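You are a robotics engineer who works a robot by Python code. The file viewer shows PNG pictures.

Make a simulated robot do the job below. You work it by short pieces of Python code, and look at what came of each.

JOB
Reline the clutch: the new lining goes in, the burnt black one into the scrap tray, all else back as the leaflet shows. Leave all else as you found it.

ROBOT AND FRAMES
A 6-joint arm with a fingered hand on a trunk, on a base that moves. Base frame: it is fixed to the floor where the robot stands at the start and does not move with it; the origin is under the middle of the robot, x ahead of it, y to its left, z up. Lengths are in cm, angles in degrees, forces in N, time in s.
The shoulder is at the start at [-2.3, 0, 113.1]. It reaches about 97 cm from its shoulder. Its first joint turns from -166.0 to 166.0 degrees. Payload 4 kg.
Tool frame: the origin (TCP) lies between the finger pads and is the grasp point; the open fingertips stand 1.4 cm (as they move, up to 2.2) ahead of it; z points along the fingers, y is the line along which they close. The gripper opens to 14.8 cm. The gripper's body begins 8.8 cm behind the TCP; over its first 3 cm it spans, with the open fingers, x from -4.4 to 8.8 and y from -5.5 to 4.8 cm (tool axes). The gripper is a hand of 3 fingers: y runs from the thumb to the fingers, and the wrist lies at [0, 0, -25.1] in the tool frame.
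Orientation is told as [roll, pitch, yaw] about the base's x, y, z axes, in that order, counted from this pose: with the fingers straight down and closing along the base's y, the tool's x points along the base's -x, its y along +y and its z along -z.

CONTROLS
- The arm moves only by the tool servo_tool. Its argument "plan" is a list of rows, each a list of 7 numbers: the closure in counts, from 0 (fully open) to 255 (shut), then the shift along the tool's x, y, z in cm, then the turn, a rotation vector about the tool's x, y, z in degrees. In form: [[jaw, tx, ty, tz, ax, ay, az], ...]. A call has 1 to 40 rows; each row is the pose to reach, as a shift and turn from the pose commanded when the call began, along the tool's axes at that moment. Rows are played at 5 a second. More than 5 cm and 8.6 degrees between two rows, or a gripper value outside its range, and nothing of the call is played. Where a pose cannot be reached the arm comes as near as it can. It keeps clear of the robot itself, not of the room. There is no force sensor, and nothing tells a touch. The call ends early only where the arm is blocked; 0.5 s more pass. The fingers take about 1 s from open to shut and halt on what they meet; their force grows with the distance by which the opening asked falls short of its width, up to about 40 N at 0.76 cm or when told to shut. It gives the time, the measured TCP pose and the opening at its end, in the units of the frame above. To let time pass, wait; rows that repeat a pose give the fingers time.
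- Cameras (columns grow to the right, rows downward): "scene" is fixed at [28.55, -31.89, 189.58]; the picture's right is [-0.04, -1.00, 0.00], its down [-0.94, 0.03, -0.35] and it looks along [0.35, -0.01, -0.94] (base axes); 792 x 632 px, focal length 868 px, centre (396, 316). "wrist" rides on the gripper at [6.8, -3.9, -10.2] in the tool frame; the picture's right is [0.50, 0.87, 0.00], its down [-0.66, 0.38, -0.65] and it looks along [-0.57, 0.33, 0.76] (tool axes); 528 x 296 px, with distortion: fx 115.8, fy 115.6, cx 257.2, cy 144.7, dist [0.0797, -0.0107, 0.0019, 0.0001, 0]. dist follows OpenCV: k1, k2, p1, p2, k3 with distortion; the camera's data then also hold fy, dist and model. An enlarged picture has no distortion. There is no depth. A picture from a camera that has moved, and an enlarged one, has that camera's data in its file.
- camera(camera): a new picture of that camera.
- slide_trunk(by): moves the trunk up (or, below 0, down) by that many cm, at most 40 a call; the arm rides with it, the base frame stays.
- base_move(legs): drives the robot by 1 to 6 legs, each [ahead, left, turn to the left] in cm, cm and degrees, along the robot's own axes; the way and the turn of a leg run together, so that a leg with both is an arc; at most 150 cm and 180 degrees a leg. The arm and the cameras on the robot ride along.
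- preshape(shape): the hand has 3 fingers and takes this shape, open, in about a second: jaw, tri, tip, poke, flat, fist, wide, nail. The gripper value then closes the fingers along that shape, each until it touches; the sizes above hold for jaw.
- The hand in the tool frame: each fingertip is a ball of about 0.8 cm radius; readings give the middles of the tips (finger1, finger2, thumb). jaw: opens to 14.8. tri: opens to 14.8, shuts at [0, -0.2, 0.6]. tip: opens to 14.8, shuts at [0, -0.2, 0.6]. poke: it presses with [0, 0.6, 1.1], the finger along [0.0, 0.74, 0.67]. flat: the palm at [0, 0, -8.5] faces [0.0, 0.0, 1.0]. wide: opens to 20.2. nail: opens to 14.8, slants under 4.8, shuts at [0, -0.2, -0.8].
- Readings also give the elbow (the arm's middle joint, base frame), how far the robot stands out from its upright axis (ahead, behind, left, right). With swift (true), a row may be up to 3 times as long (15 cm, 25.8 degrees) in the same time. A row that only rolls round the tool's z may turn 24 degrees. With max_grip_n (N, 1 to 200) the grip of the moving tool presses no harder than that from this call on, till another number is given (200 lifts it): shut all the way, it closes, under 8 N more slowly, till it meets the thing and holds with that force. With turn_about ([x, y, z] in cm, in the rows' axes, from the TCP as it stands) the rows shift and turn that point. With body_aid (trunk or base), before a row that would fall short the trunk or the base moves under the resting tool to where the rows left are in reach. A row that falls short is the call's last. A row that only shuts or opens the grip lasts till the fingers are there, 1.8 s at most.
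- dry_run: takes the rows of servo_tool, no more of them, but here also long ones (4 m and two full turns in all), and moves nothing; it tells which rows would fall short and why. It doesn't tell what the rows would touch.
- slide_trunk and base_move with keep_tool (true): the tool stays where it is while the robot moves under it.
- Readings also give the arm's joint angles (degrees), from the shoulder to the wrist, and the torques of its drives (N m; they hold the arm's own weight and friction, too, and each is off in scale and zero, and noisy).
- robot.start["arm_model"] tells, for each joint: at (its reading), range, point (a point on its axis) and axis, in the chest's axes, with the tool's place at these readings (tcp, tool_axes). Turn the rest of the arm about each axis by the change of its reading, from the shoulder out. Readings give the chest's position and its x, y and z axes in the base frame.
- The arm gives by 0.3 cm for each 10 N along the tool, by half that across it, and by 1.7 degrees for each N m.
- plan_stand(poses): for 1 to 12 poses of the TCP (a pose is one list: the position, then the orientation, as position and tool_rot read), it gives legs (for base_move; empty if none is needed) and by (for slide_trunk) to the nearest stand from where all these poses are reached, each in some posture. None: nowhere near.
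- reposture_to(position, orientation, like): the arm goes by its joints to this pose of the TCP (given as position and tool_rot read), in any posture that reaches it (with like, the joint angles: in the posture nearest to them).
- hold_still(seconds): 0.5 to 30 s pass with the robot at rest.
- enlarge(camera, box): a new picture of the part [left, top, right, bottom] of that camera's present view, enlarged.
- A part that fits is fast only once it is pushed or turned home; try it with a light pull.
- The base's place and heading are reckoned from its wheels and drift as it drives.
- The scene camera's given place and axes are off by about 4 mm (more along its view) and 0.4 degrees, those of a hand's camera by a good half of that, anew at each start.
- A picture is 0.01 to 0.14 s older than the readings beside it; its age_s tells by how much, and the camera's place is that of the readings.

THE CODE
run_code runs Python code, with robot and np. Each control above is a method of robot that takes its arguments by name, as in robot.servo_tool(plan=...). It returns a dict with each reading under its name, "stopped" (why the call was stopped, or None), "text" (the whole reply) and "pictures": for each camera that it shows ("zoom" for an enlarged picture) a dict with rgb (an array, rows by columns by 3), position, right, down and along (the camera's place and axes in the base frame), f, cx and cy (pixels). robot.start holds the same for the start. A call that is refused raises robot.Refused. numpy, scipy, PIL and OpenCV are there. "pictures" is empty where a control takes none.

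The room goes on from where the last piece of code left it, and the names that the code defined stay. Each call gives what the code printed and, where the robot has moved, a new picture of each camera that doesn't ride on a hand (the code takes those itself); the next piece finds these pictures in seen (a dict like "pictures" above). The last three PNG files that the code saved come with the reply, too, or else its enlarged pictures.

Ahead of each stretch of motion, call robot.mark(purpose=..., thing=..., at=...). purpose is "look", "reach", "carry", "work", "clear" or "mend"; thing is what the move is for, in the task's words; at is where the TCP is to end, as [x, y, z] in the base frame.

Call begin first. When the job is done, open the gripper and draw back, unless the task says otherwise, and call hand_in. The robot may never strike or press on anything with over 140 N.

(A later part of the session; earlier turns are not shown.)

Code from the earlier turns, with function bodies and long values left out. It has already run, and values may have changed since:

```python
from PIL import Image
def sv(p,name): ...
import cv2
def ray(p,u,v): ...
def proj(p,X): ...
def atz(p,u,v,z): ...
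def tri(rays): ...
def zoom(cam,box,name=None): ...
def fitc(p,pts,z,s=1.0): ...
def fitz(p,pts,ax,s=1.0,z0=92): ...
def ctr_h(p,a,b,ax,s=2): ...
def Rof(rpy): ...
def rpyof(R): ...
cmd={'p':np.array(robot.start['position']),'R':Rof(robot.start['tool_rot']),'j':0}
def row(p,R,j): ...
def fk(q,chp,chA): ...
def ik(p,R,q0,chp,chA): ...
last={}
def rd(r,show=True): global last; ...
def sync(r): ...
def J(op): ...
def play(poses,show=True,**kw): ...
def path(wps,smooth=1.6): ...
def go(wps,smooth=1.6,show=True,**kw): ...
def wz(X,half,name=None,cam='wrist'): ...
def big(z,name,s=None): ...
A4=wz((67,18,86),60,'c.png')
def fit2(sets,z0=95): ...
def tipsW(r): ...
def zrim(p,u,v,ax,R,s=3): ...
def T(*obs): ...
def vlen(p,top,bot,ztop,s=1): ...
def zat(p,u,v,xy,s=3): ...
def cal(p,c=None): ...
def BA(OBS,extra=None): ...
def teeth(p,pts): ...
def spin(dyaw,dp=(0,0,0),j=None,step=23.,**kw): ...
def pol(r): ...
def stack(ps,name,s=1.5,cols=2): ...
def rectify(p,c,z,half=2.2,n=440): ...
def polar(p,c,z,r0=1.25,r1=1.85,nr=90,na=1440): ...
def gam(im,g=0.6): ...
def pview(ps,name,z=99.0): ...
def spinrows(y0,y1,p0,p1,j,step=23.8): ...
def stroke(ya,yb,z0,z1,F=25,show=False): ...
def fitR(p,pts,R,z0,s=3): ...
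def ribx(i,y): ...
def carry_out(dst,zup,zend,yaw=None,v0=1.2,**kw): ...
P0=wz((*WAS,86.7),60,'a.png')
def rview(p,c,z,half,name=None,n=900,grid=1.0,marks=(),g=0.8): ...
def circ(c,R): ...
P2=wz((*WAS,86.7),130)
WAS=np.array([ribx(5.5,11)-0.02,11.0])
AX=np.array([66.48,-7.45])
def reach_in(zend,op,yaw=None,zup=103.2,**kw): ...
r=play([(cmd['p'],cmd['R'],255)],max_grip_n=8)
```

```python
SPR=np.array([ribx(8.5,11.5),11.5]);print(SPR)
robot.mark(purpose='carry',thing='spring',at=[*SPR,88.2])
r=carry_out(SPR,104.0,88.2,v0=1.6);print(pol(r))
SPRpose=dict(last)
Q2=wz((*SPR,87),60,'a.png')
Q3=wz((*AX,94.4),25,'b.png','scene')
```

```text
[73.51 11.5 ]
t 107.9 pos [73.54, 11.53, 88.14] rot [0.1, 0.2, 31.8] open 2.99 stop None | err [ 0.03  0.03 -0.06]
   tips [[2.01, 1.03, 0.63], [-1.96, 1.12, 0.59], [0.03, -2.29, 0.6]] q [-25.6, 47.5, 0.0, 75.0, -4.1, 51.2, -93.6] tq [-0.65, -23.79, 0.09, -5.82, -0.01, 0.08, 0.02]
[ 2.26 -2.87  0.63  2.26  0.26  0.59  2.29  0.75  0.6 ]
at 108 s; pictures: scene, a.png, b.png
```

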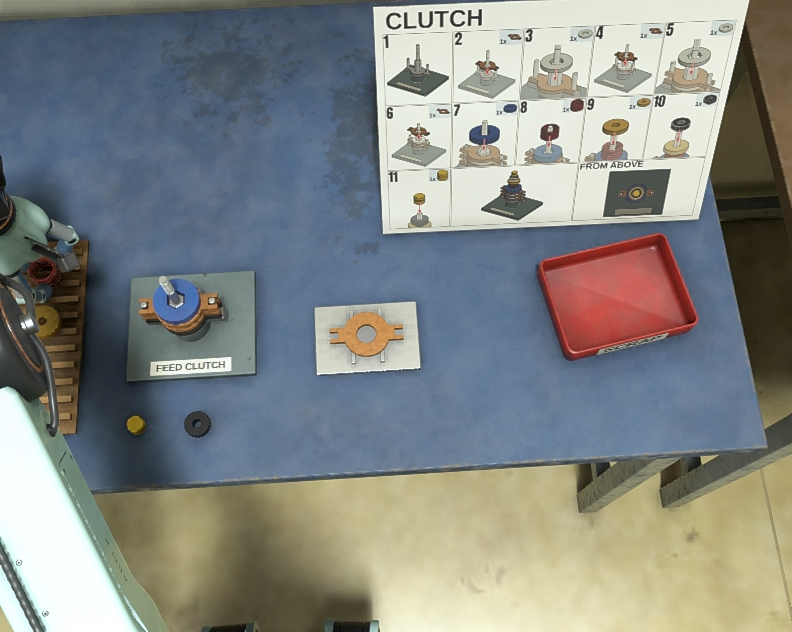

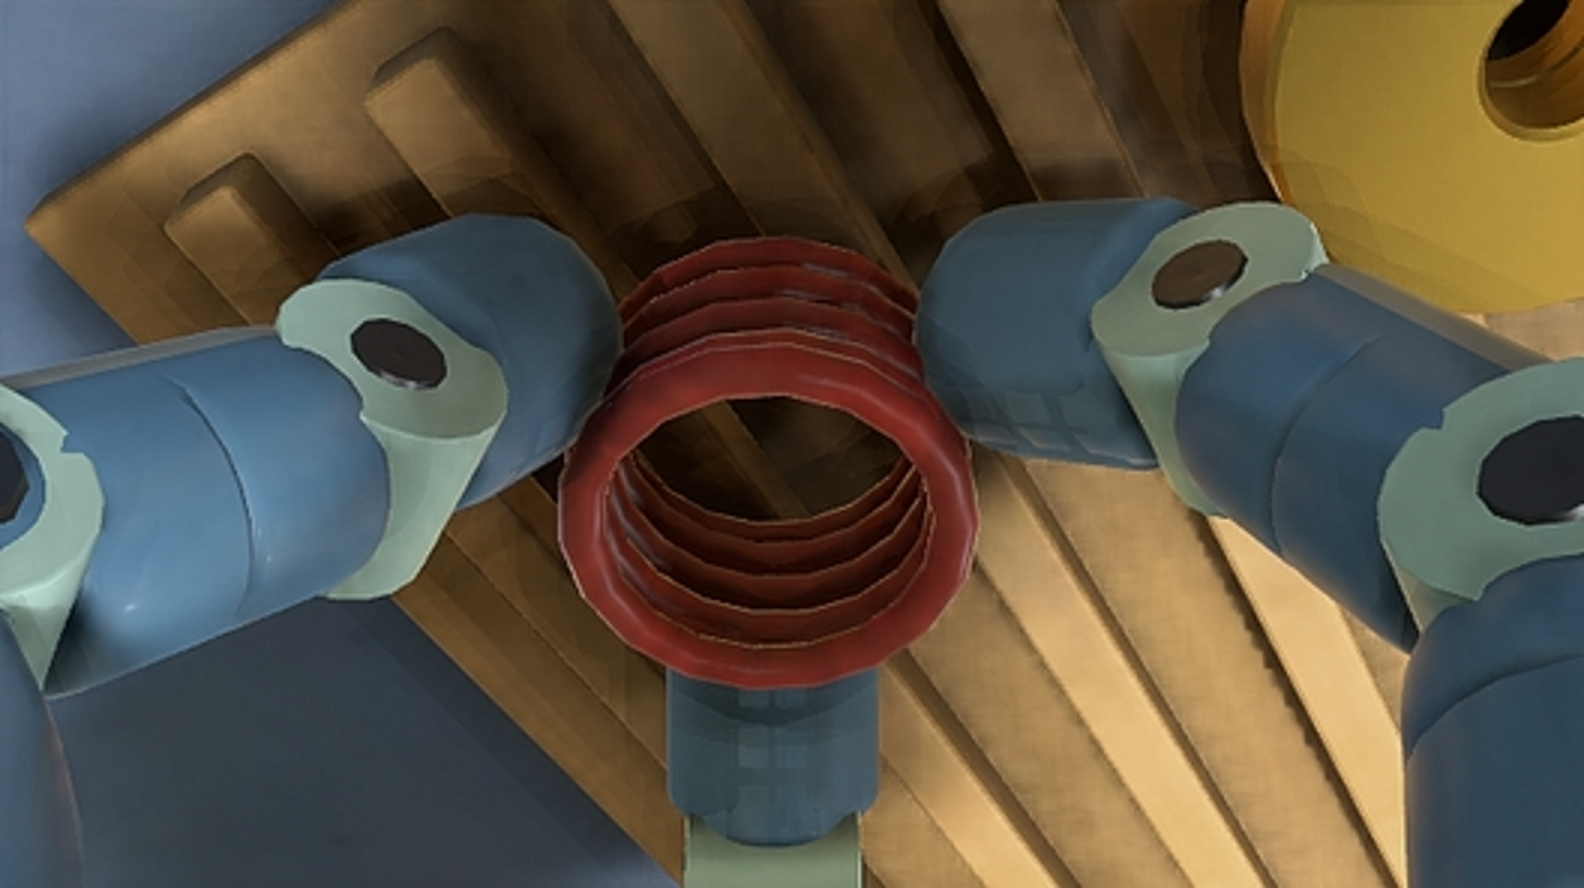

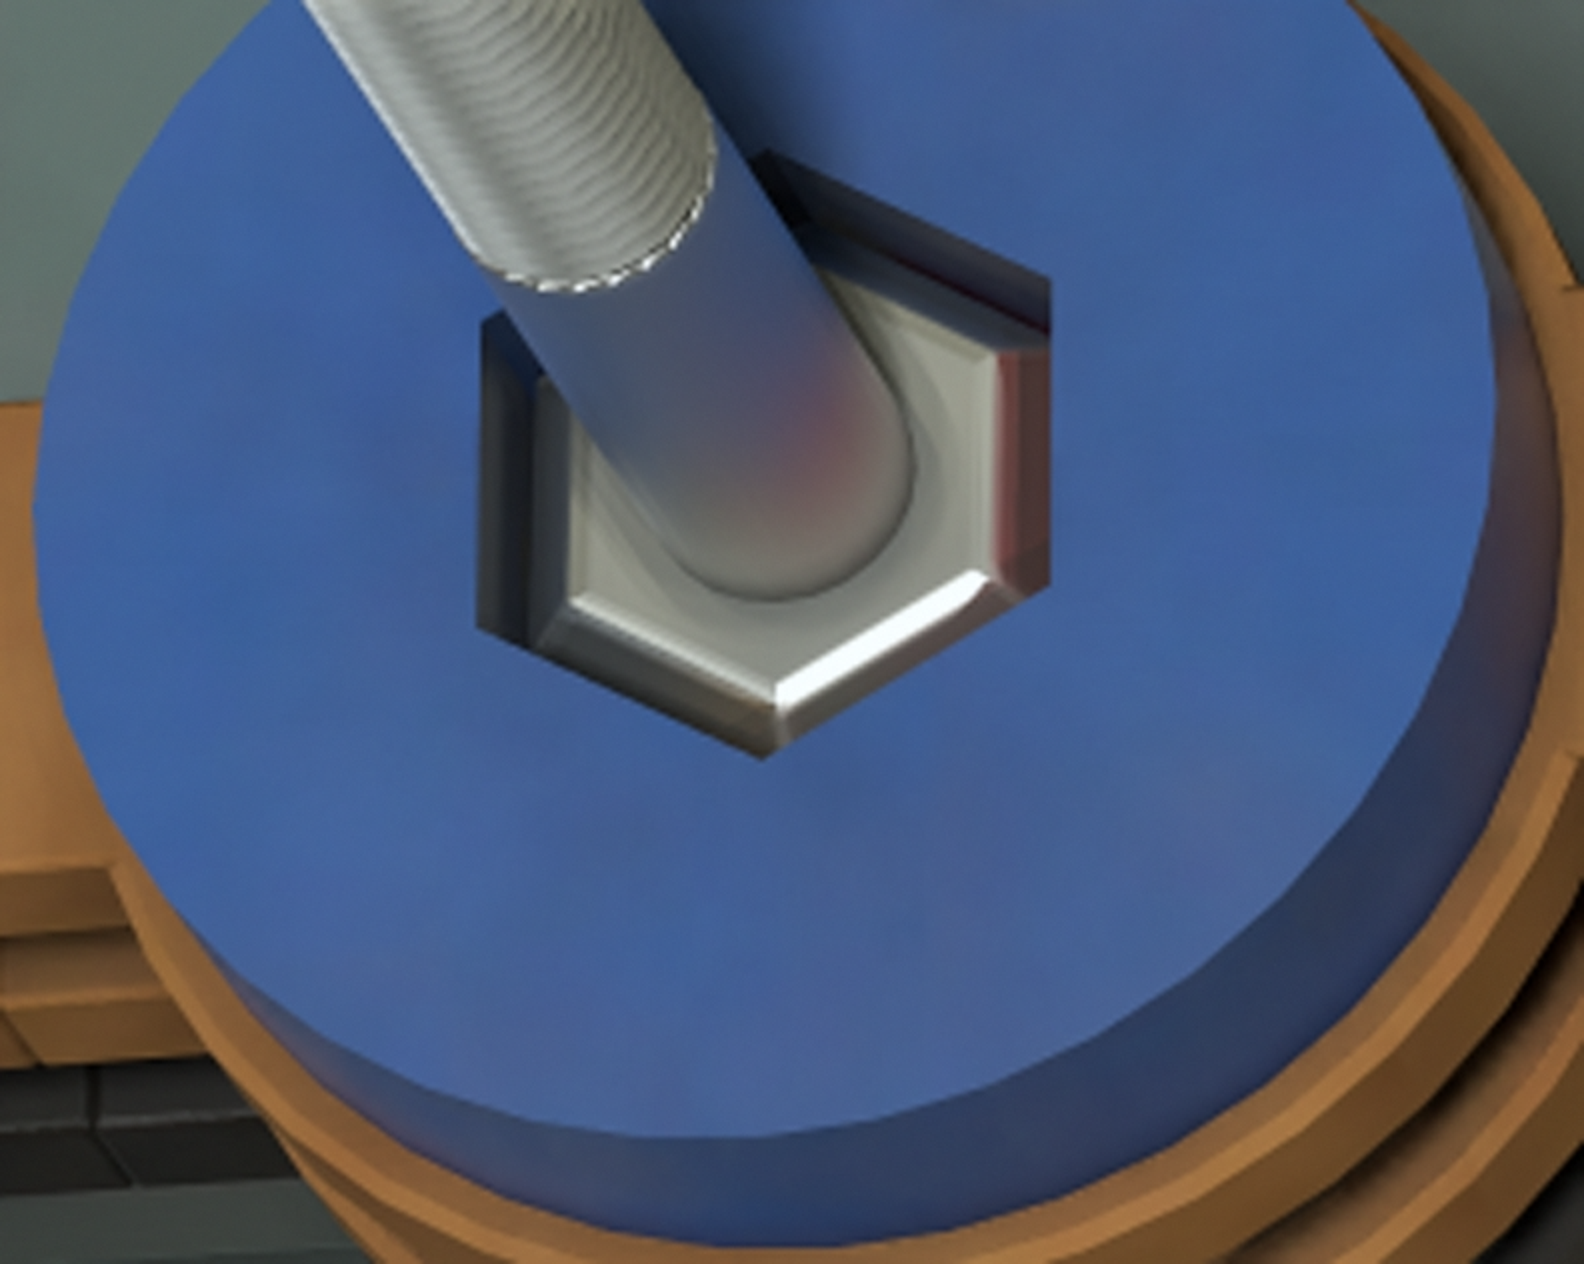

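```python
robot.mark(purpose='clear',thing='spring',at=[*SPR,93])
r=play([(cmd['p'],cmd['R'],J(4.5))])
Q4=wz((*SPR,87),60,'a.png')
robot.mark(purpose='reach',thing='blue pressure plate',at=[*AX,94.8])
r=reach_in(94.82,6.7,yaw=31.9)
R0_=wz((*AX,94),60,'b.png')
r=play([(cmd['p'],cmd['R'],255)],max_grip_n=10);print(pol(r),tipsW(r).mean(0))
R1=wz((*AX,94),60,'c.png')
```

```text
t 108.9 pos [73.54, 11.53, 88.17] rot [0.1, 0.1, 31.8] open 4.53 stop None | err [ 0.03  0.03 -0.03]
   tips [[2.74, 1.56, 0.51], [-2.57, 1.49, 0.56], [0.02, -3.12, 0.62]] q [-25.6, 47.4, 0.0, 75.0, -4.1, 51.2, -93.5] tq [-0.98, -22.32, -0.2, -6.1, 0.01, 0.14, -0.01]
t 112.4 pos [66.53, -7.44, 94.78] rot [0.1, 0.2, 31.8] open 6.65 stop None | err [ 0.05  0.01 -0.04]
   tips [[3.53, 2.11, 0.6], [-3.53, 2.09, 0.61], [-0.03, -4.2, 0.6]] q [-9.0, 24.9, 0.0, 105.4, -1.8, 42.7, -111.3] tq [-0.29, -17.31, 0.43, -5.68, 0.08, -0.01, -0.02]
t 113.6 pos [66.56, -7.44, 94.73] rot [0.1, 0.2, 31.8] open 5.05 stop None | err [ 0.08  0.01 -0.09]
   tips [[2.83, 1.63, 0.47], [-2.79, 1.65, 0.5], [0.04, -3.21, 0.49]] q [-9.0, 24.9, 0.0, 105.4, -1.8, 42.6, -111.3] tq [0.09, -17.49, 0.09, -5.64, 0.05, 0.08, -0.05]
[ 3.27 -0.06  0.47  3.24 -0.6   0.5   3.21  0.71  0.49] [66.52 -7.43 94.24]
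at 114 s; pictures: scene, a.png, b.png, c.png
```

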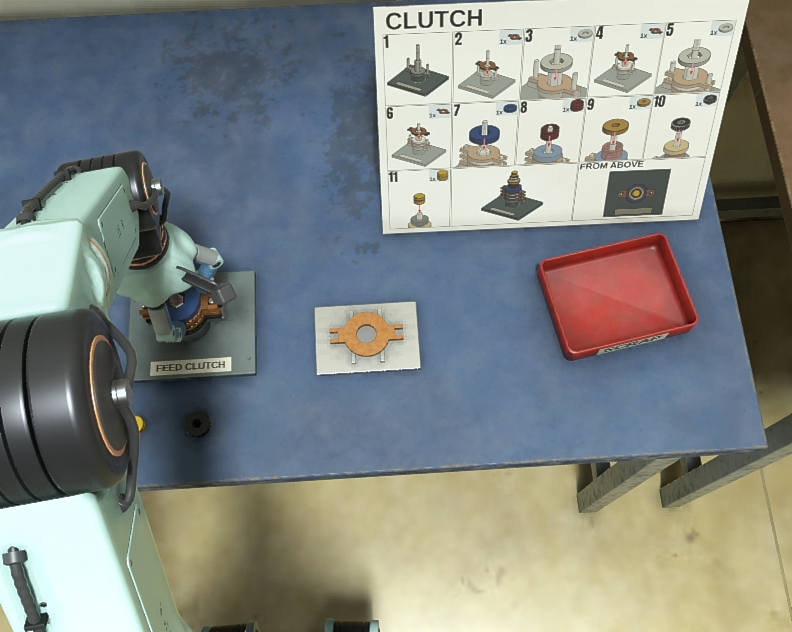

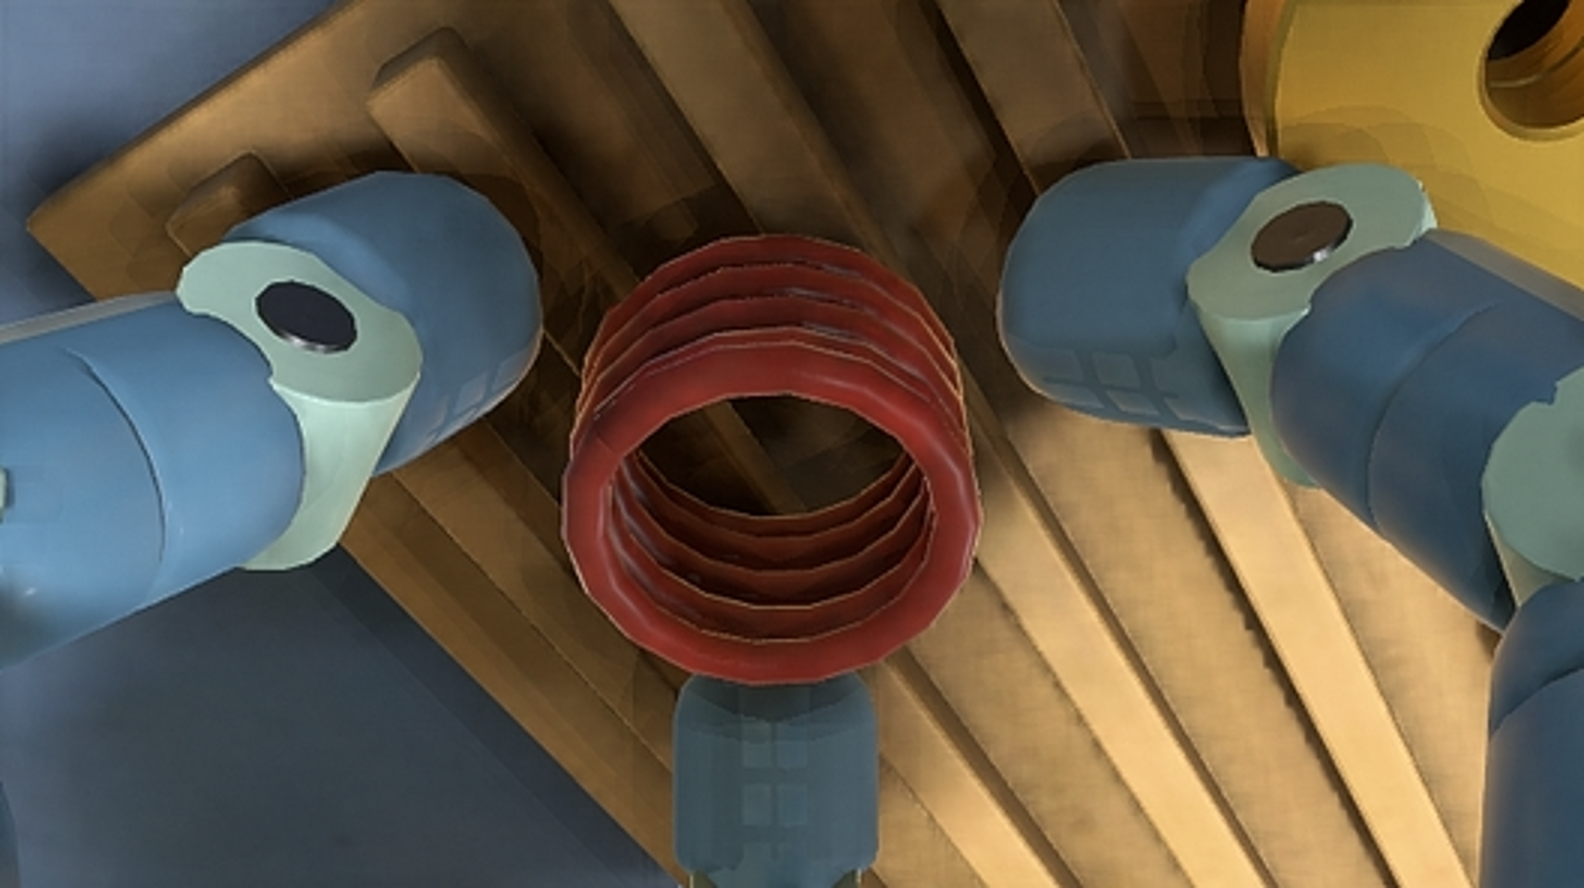

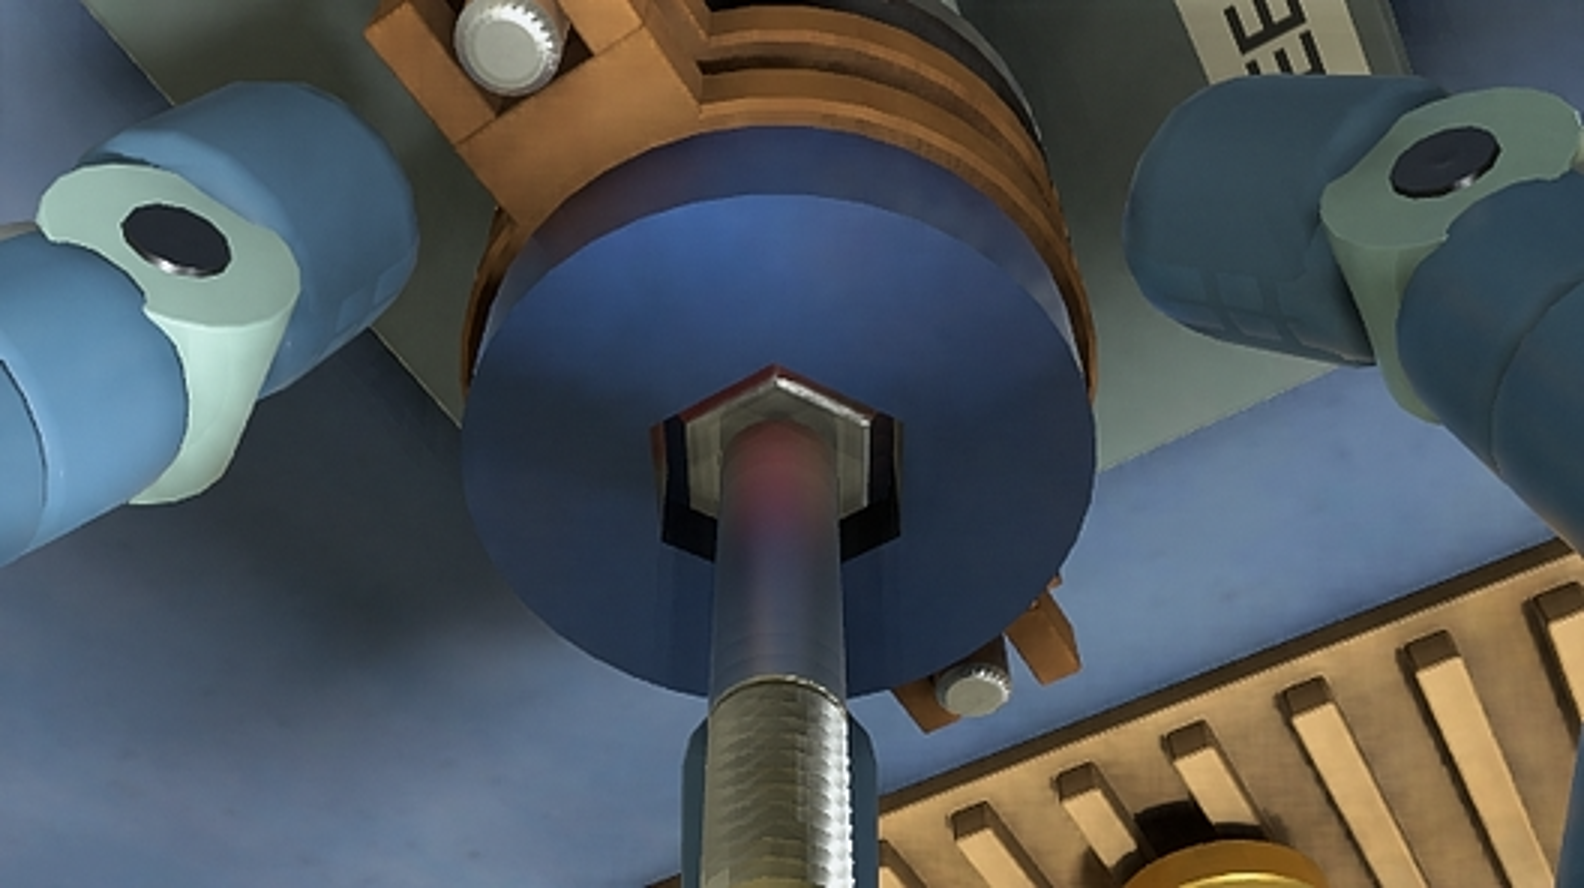

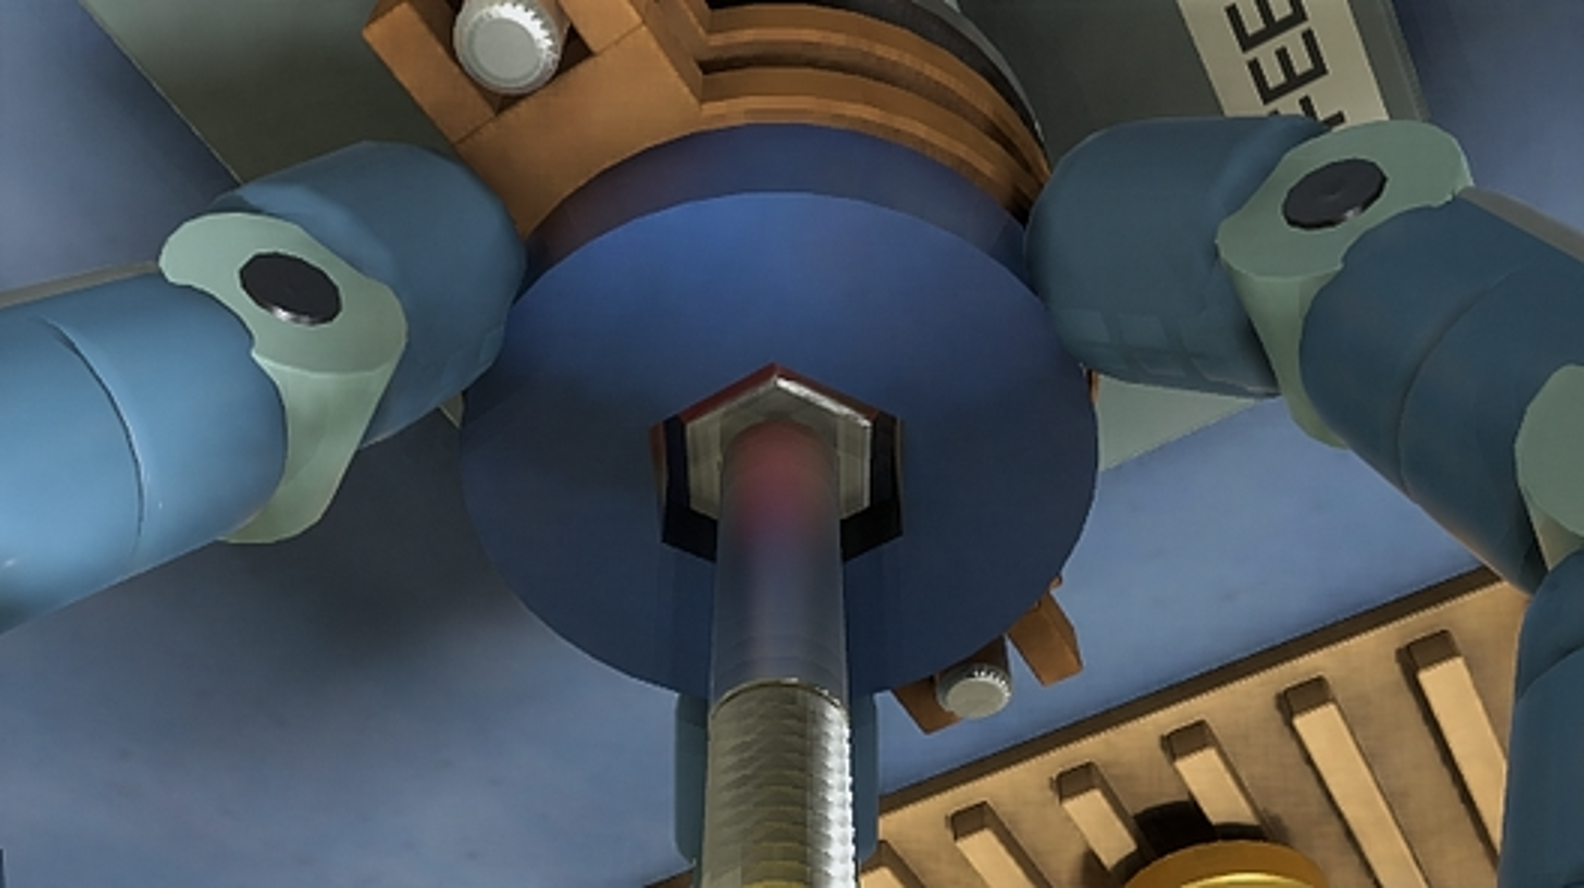

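```python
BLU=np.array([ribx(6.5,19.5)-1.39,19.5]);print(BLU)
robot.mark(purpose='carry',thing='blue pressure plate',at=[*BLU,87.7])
r=carry_out(BLU,103.8,87.75,v0=1.5);print(pol(r))
BLUpose=dict(last)
R2=wz((*BLU,87),60,'a.png')
R3=wz((*AX,93.2),45,'b.png','scene')
```

```text
[67.45 19.5 ]
t 117.7 pos [67.58, 19.48, 87.73] rot [0.0, 0.2, 31.8] open 5.05 stop None | err [ 0.13 -0.02 -0.02]
   tips [[2.79, 1.66, 0.52], [-2.82, 1.66, 0.53], [0.0, -3.07, 0.55]] q [-34.9, 46.7, 0.0, 78.6, -5.6, 49.1, -83.1] tq [-0.21, -22.41, 0.0, -7.07, -0.22, -0.48, -0.08]
[ 3.25  0.75  0.52  3.27 -0.48  0.53  3.07  0.    0.55]
at 118 s; pictures: scene, a.png, b.png
```

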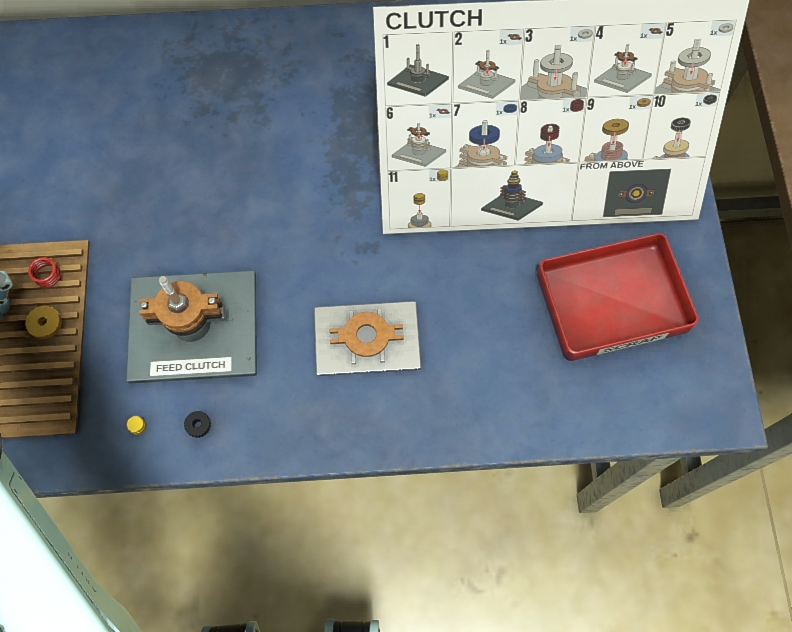

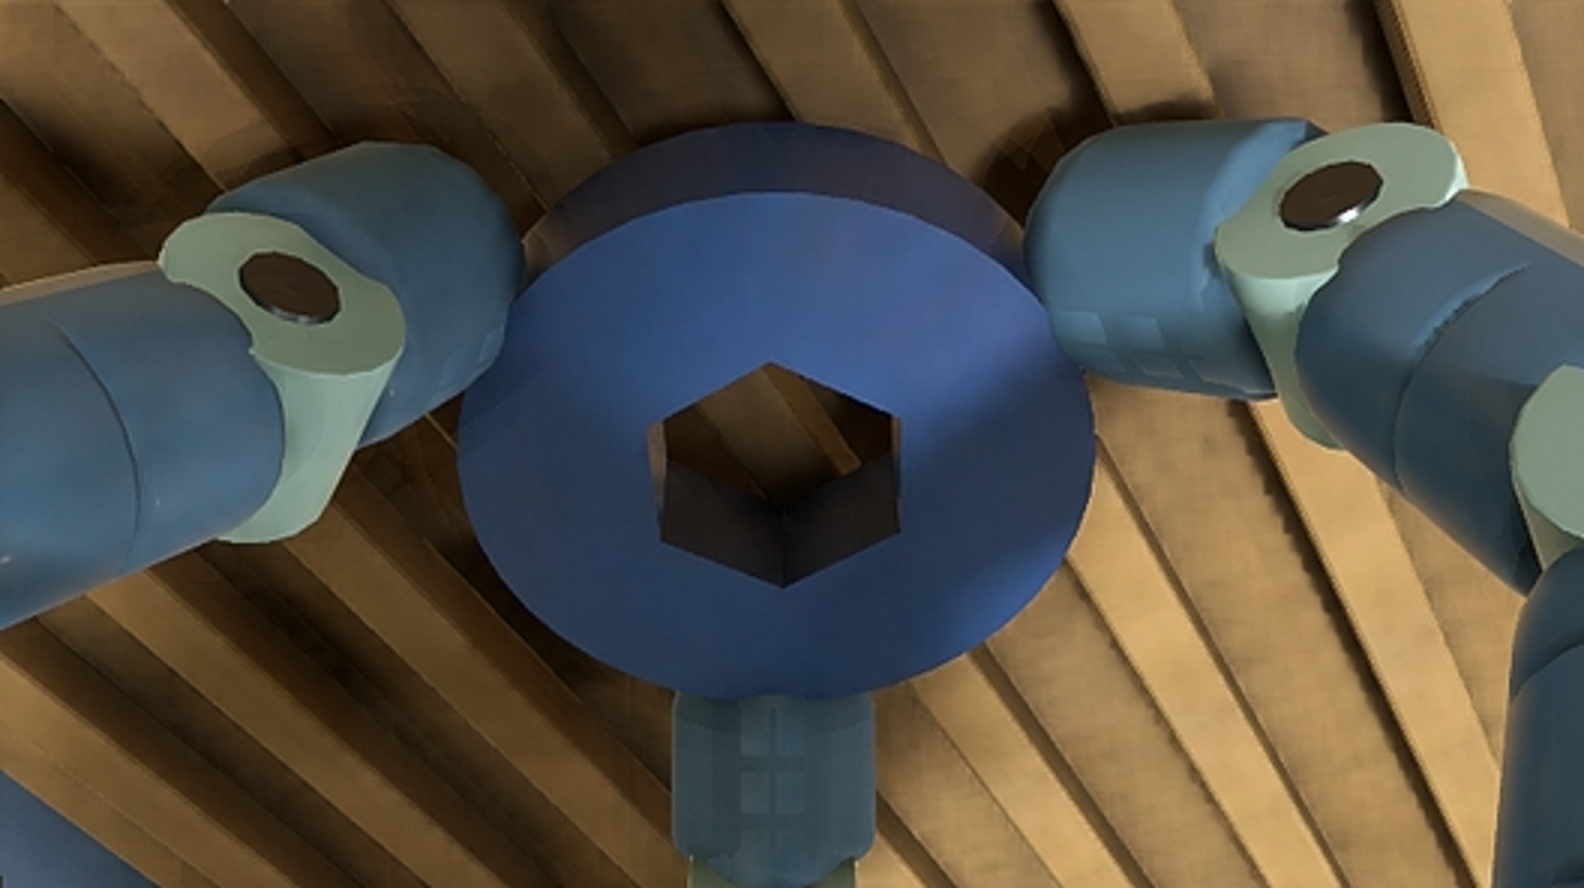

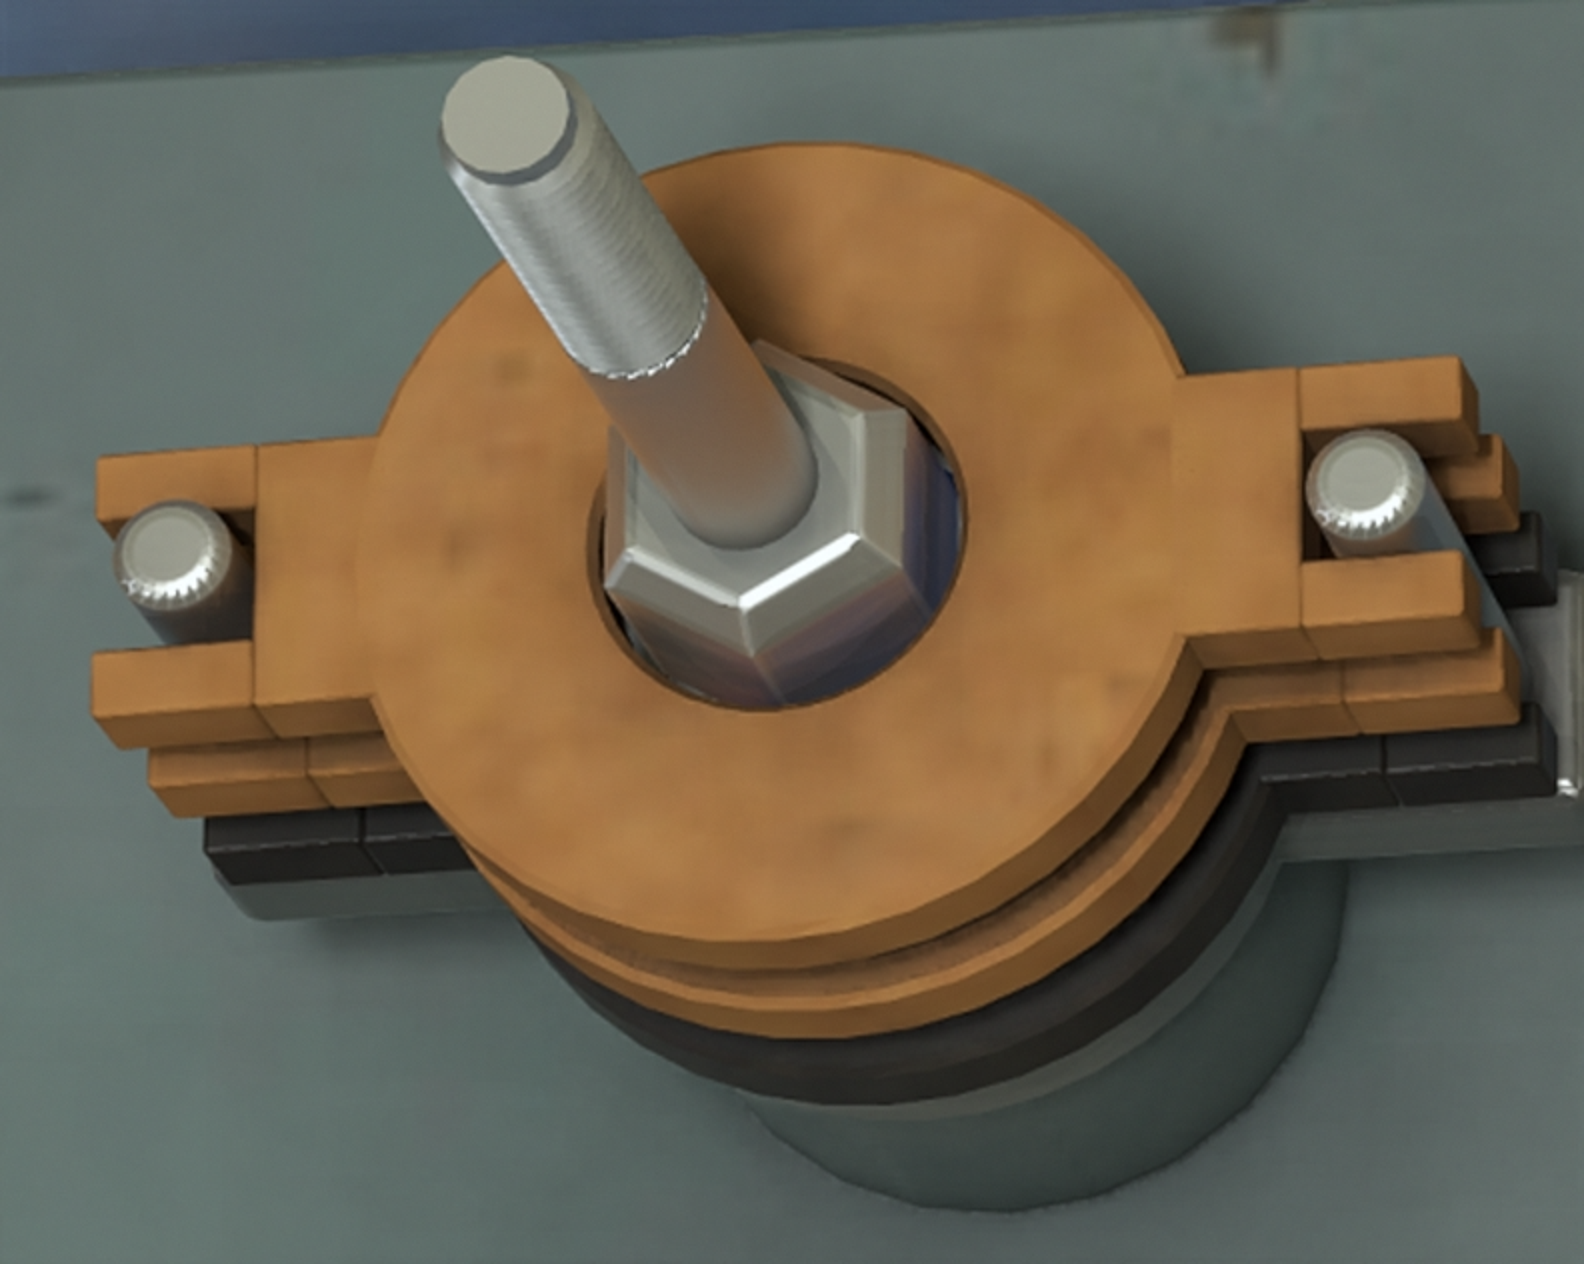

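```python
robot.mark(purpose='clear',thing='blue pressure plate',at=[*BLU,92])
r=play([(cmd['p'],cmd['R'],J(6.4))])
R4=wz((*BLU,87),60,'a.png')
robot.mark(purpose='reach',thing='top lining',at=[*AX,93.7])
r=reach_in(93.75,7.1,yaw=32.0)
S1=wz((*AX,93),70,'b.png')
r=play([(cmd['p'],cmd['R'],255)],max_grip_n=10);print(pol(r),tipsW(r).mean(0))
S2=wz((*AX,93),70,'c.png')
```

```text
t 119.2 pos [67.48, 19.55, 87.8] rot [0.0, 0.0, 31.9] open 6.19 stop None | err [0.03 0.05 0.05]
   tips [[3.15, 1.8, 0.48], [-3.12, 1.69, 0.46], [0.0, -3.92, 0.45]] q [-34.9, 46.7, 0.0, 78.5, -5.5, 49.0, -83.3] tq [-1.09, -19.89, -0.03, -4.69, 0.24, -0.07, -0.01]
t 123.1 pos [66.5, -7.58, 93.62] rot [0.0, 0.1, 31.7] open 7.01 stop None | err [ 0.02 -0.13 -0.13]
   tips [[3.72, 2.1, 0.57], [-3.73, 2.15, 0.64], [-0.02, -4.27, 0.6]] q [-8.9, 26.0, 0.0, 105.7, -1.9, 41.2, -111.3] tq [-0.58, -16.83, 0.28, -5.16, -0.03, 0.0, -0.03]
t 124.4 pos [66.51, -7.57, 93.6] rot [0.0, 0.1, 31.7] open 5.35 stop None | err [ 0.03 -0.12 -0.15]
   tips [[2.93, 1.75, 0.65], [-3.13, 1.66, 0.58], [0.09, -3.33, 0.47]] q [-9.0, 26.0, 0.0, 105.7, -1.9, 41.2, -111.2] tq [-0.22, -17.41, 0.08, -5.56, 0.04, 0.14, -0.07]
[3.41 0.85 0.65 3.54 2.06 0.58 3.33 1.55 0.47] [66.53 -7.53 93.03]
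at 124 s; pictures: scene, a.png, b.png, c.png
```

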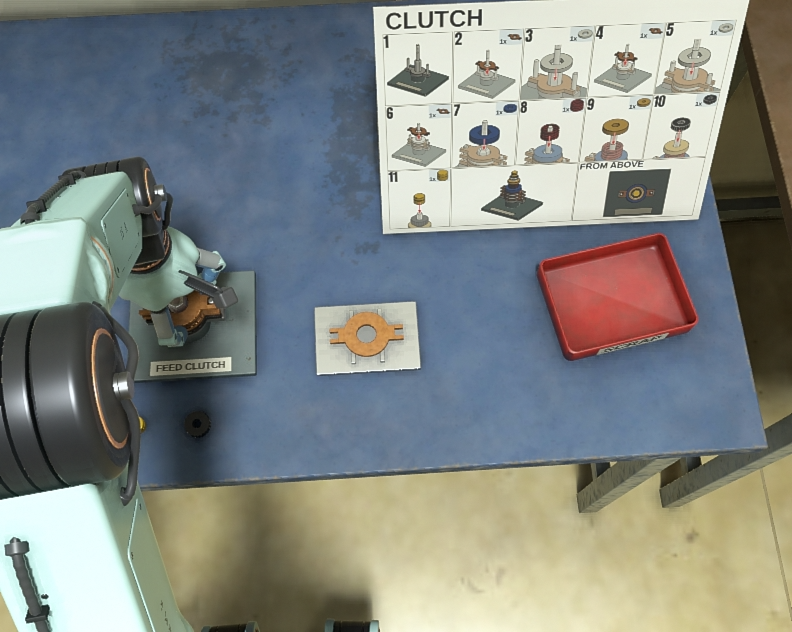

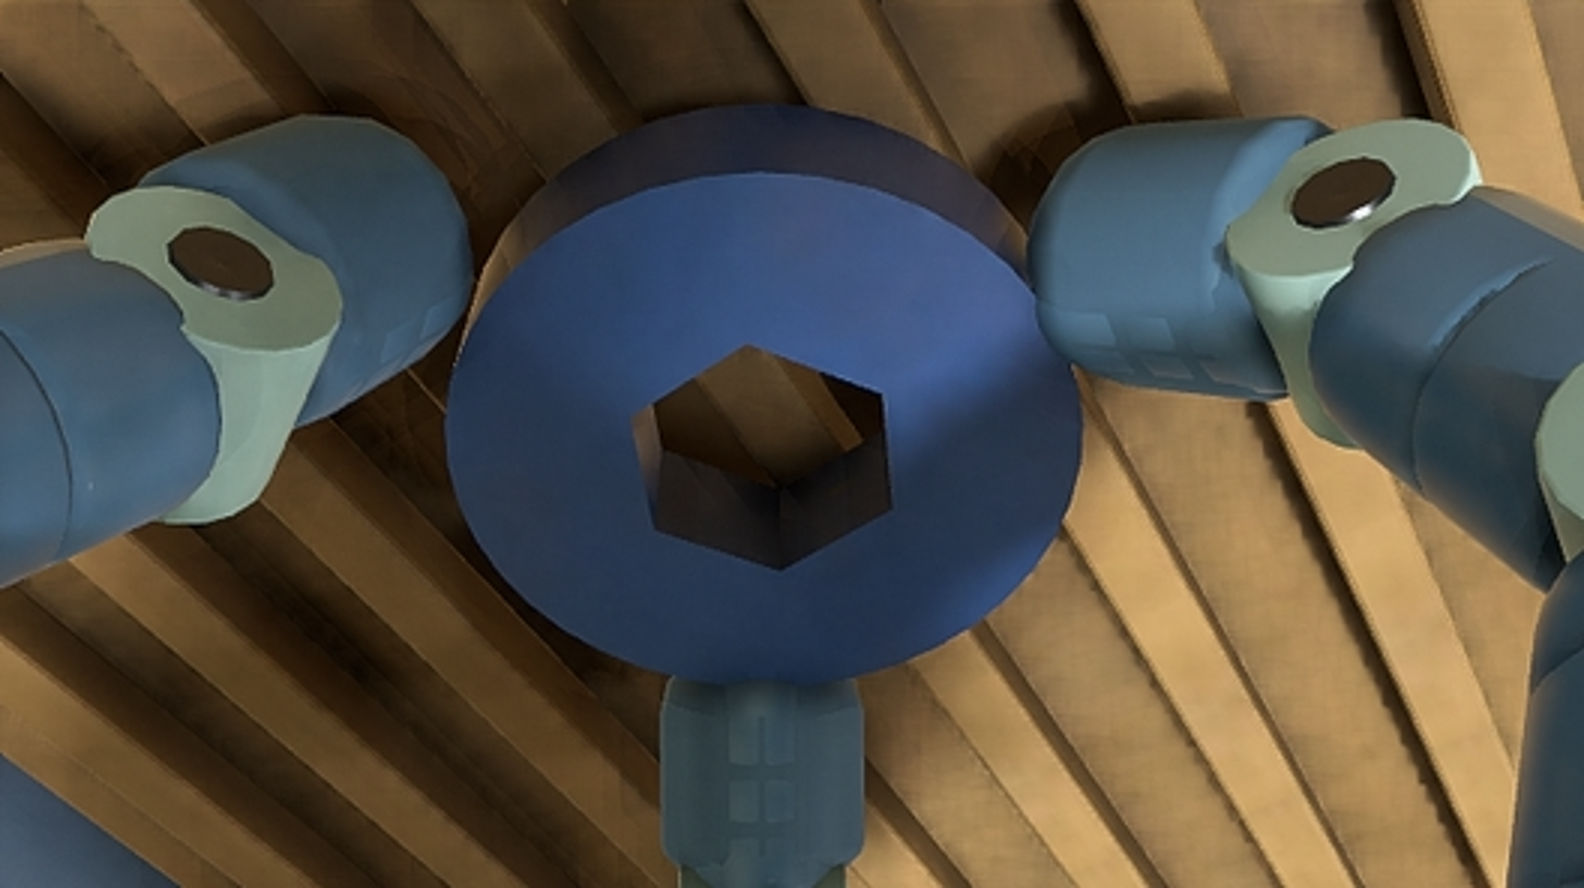

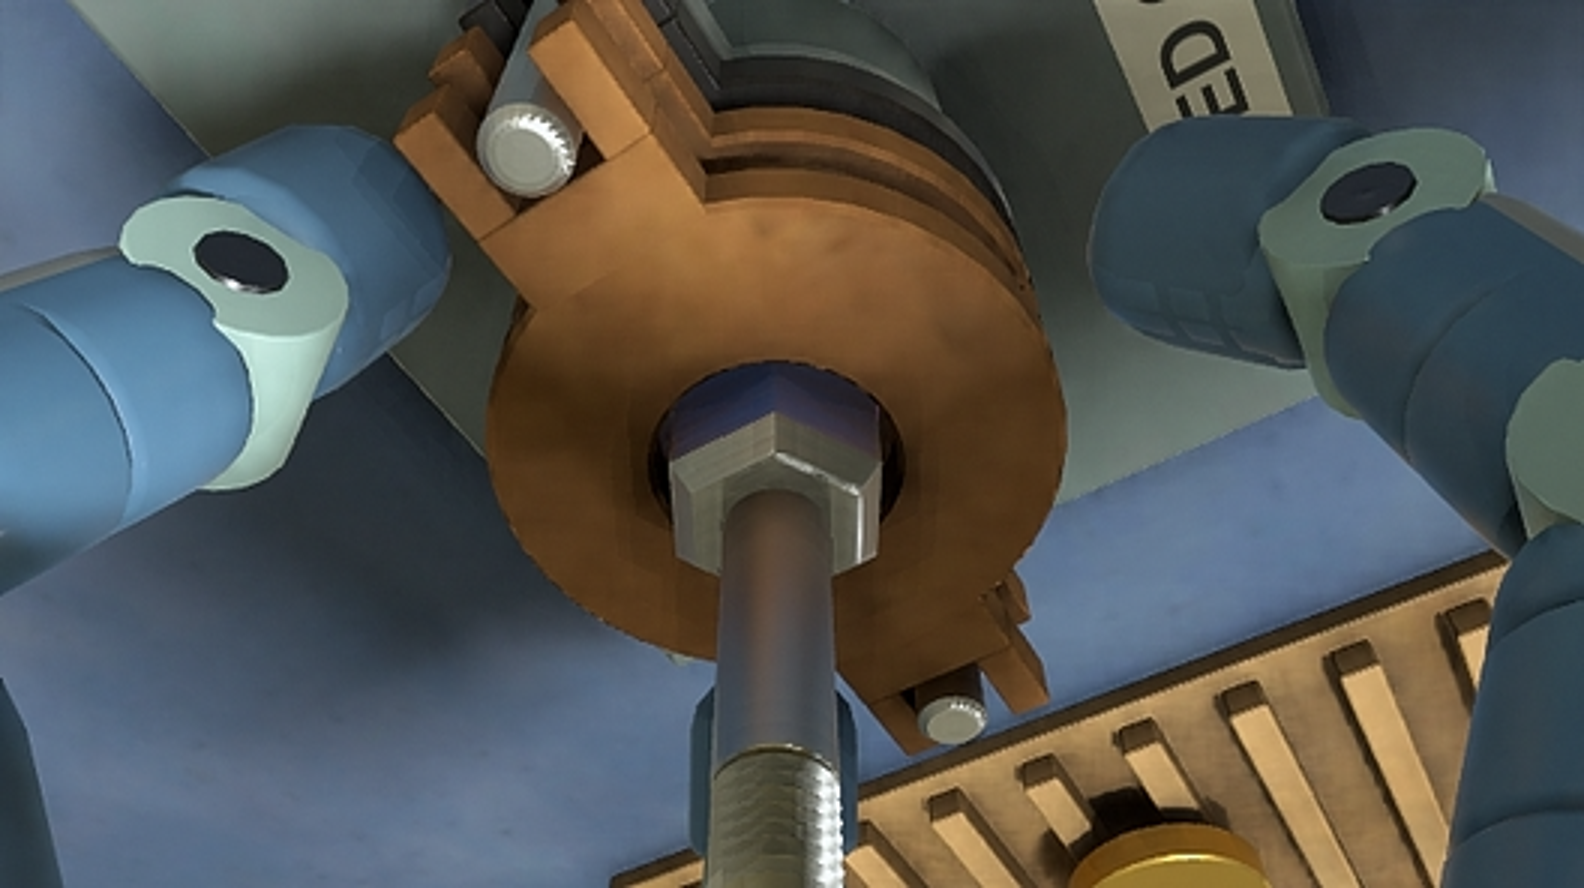

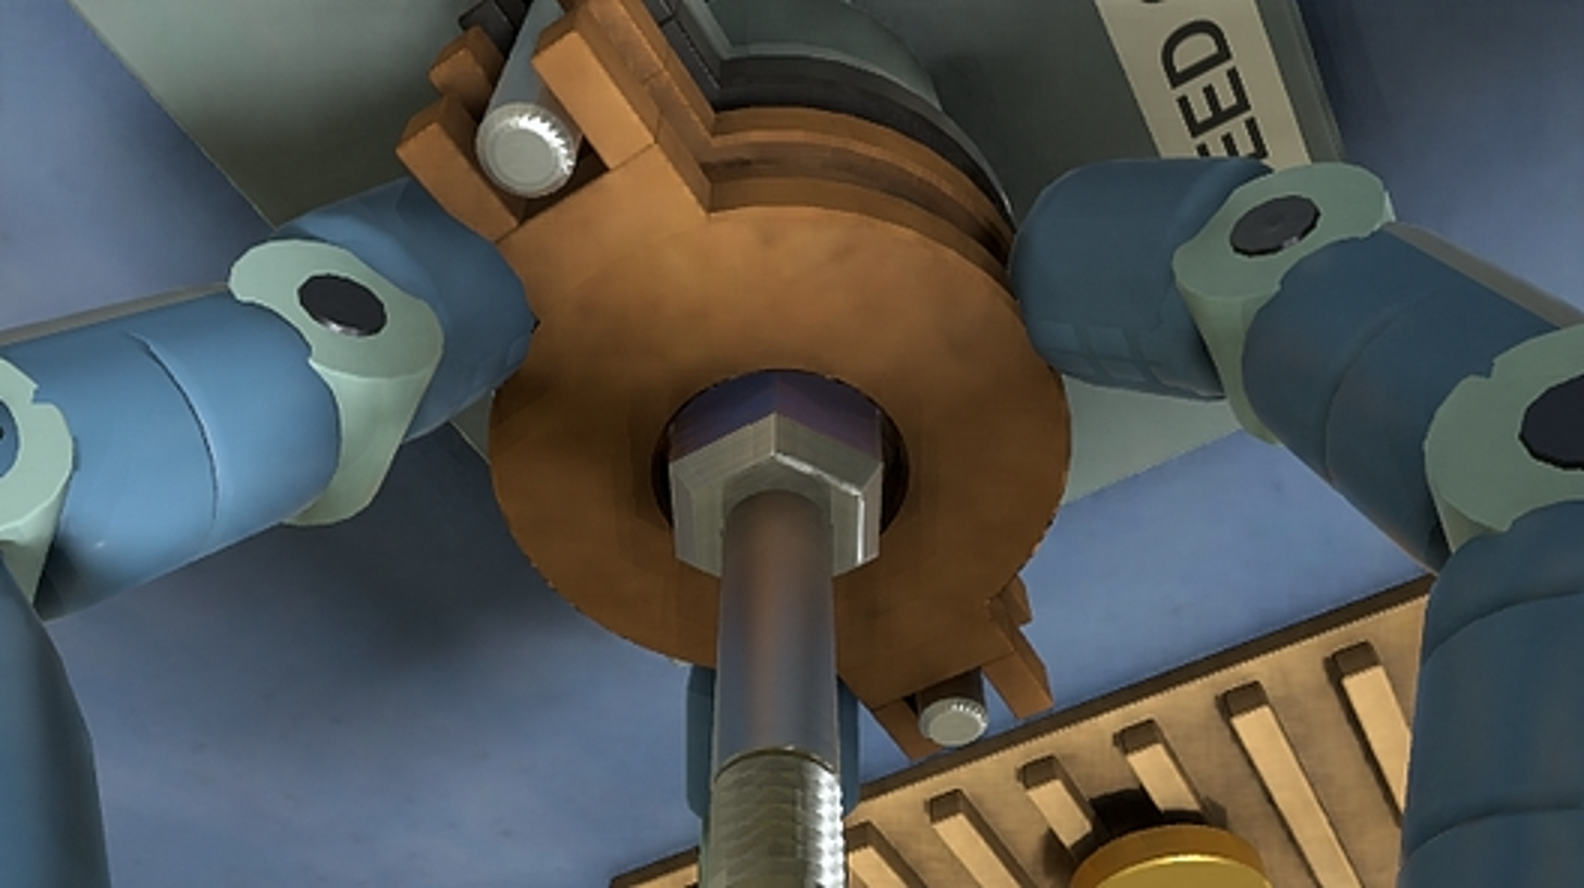

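```python
L3=np.array([ribx(1.5,28.6)-1.88,28.6]);print(L3)
robot.mark(purpose='carry',thing='top lining',at=[*L3,87.5])
r=carry_out(L3,103.4,87.55,v0=1.4);print(pol(r))
L3pose=dict(last)
S3=wz((*L3,86.8),70,'a.png')
S4=wz((*AX,92.5),45,'b.png','scene')
```

```text
[55.65 28.6 ]
t 129.1 pos [55.75, 28.64, 87.52] rot [0.0, 0.1, 31.7] open 5.36 stop None | err [ 0.1   0.04 -0.03]
   tips [[3.03, 1.73, 0.54], [-3.05, 1.78, 0.59], [0.09, -3.33, 0.47]] q [-49.0, 44.7, 0.0, 86.0, -7.8, 44.9, -67.2] tq [-1.07, -21.4, 0.53, -5.36, -0.07, 0.03, -0.05]
[ 3.49 -0.28  0.54  3.53 -0.27  0.59  3.33  1.55  0.47]
at 129 s; pictures: scene, a.png, b.png
```

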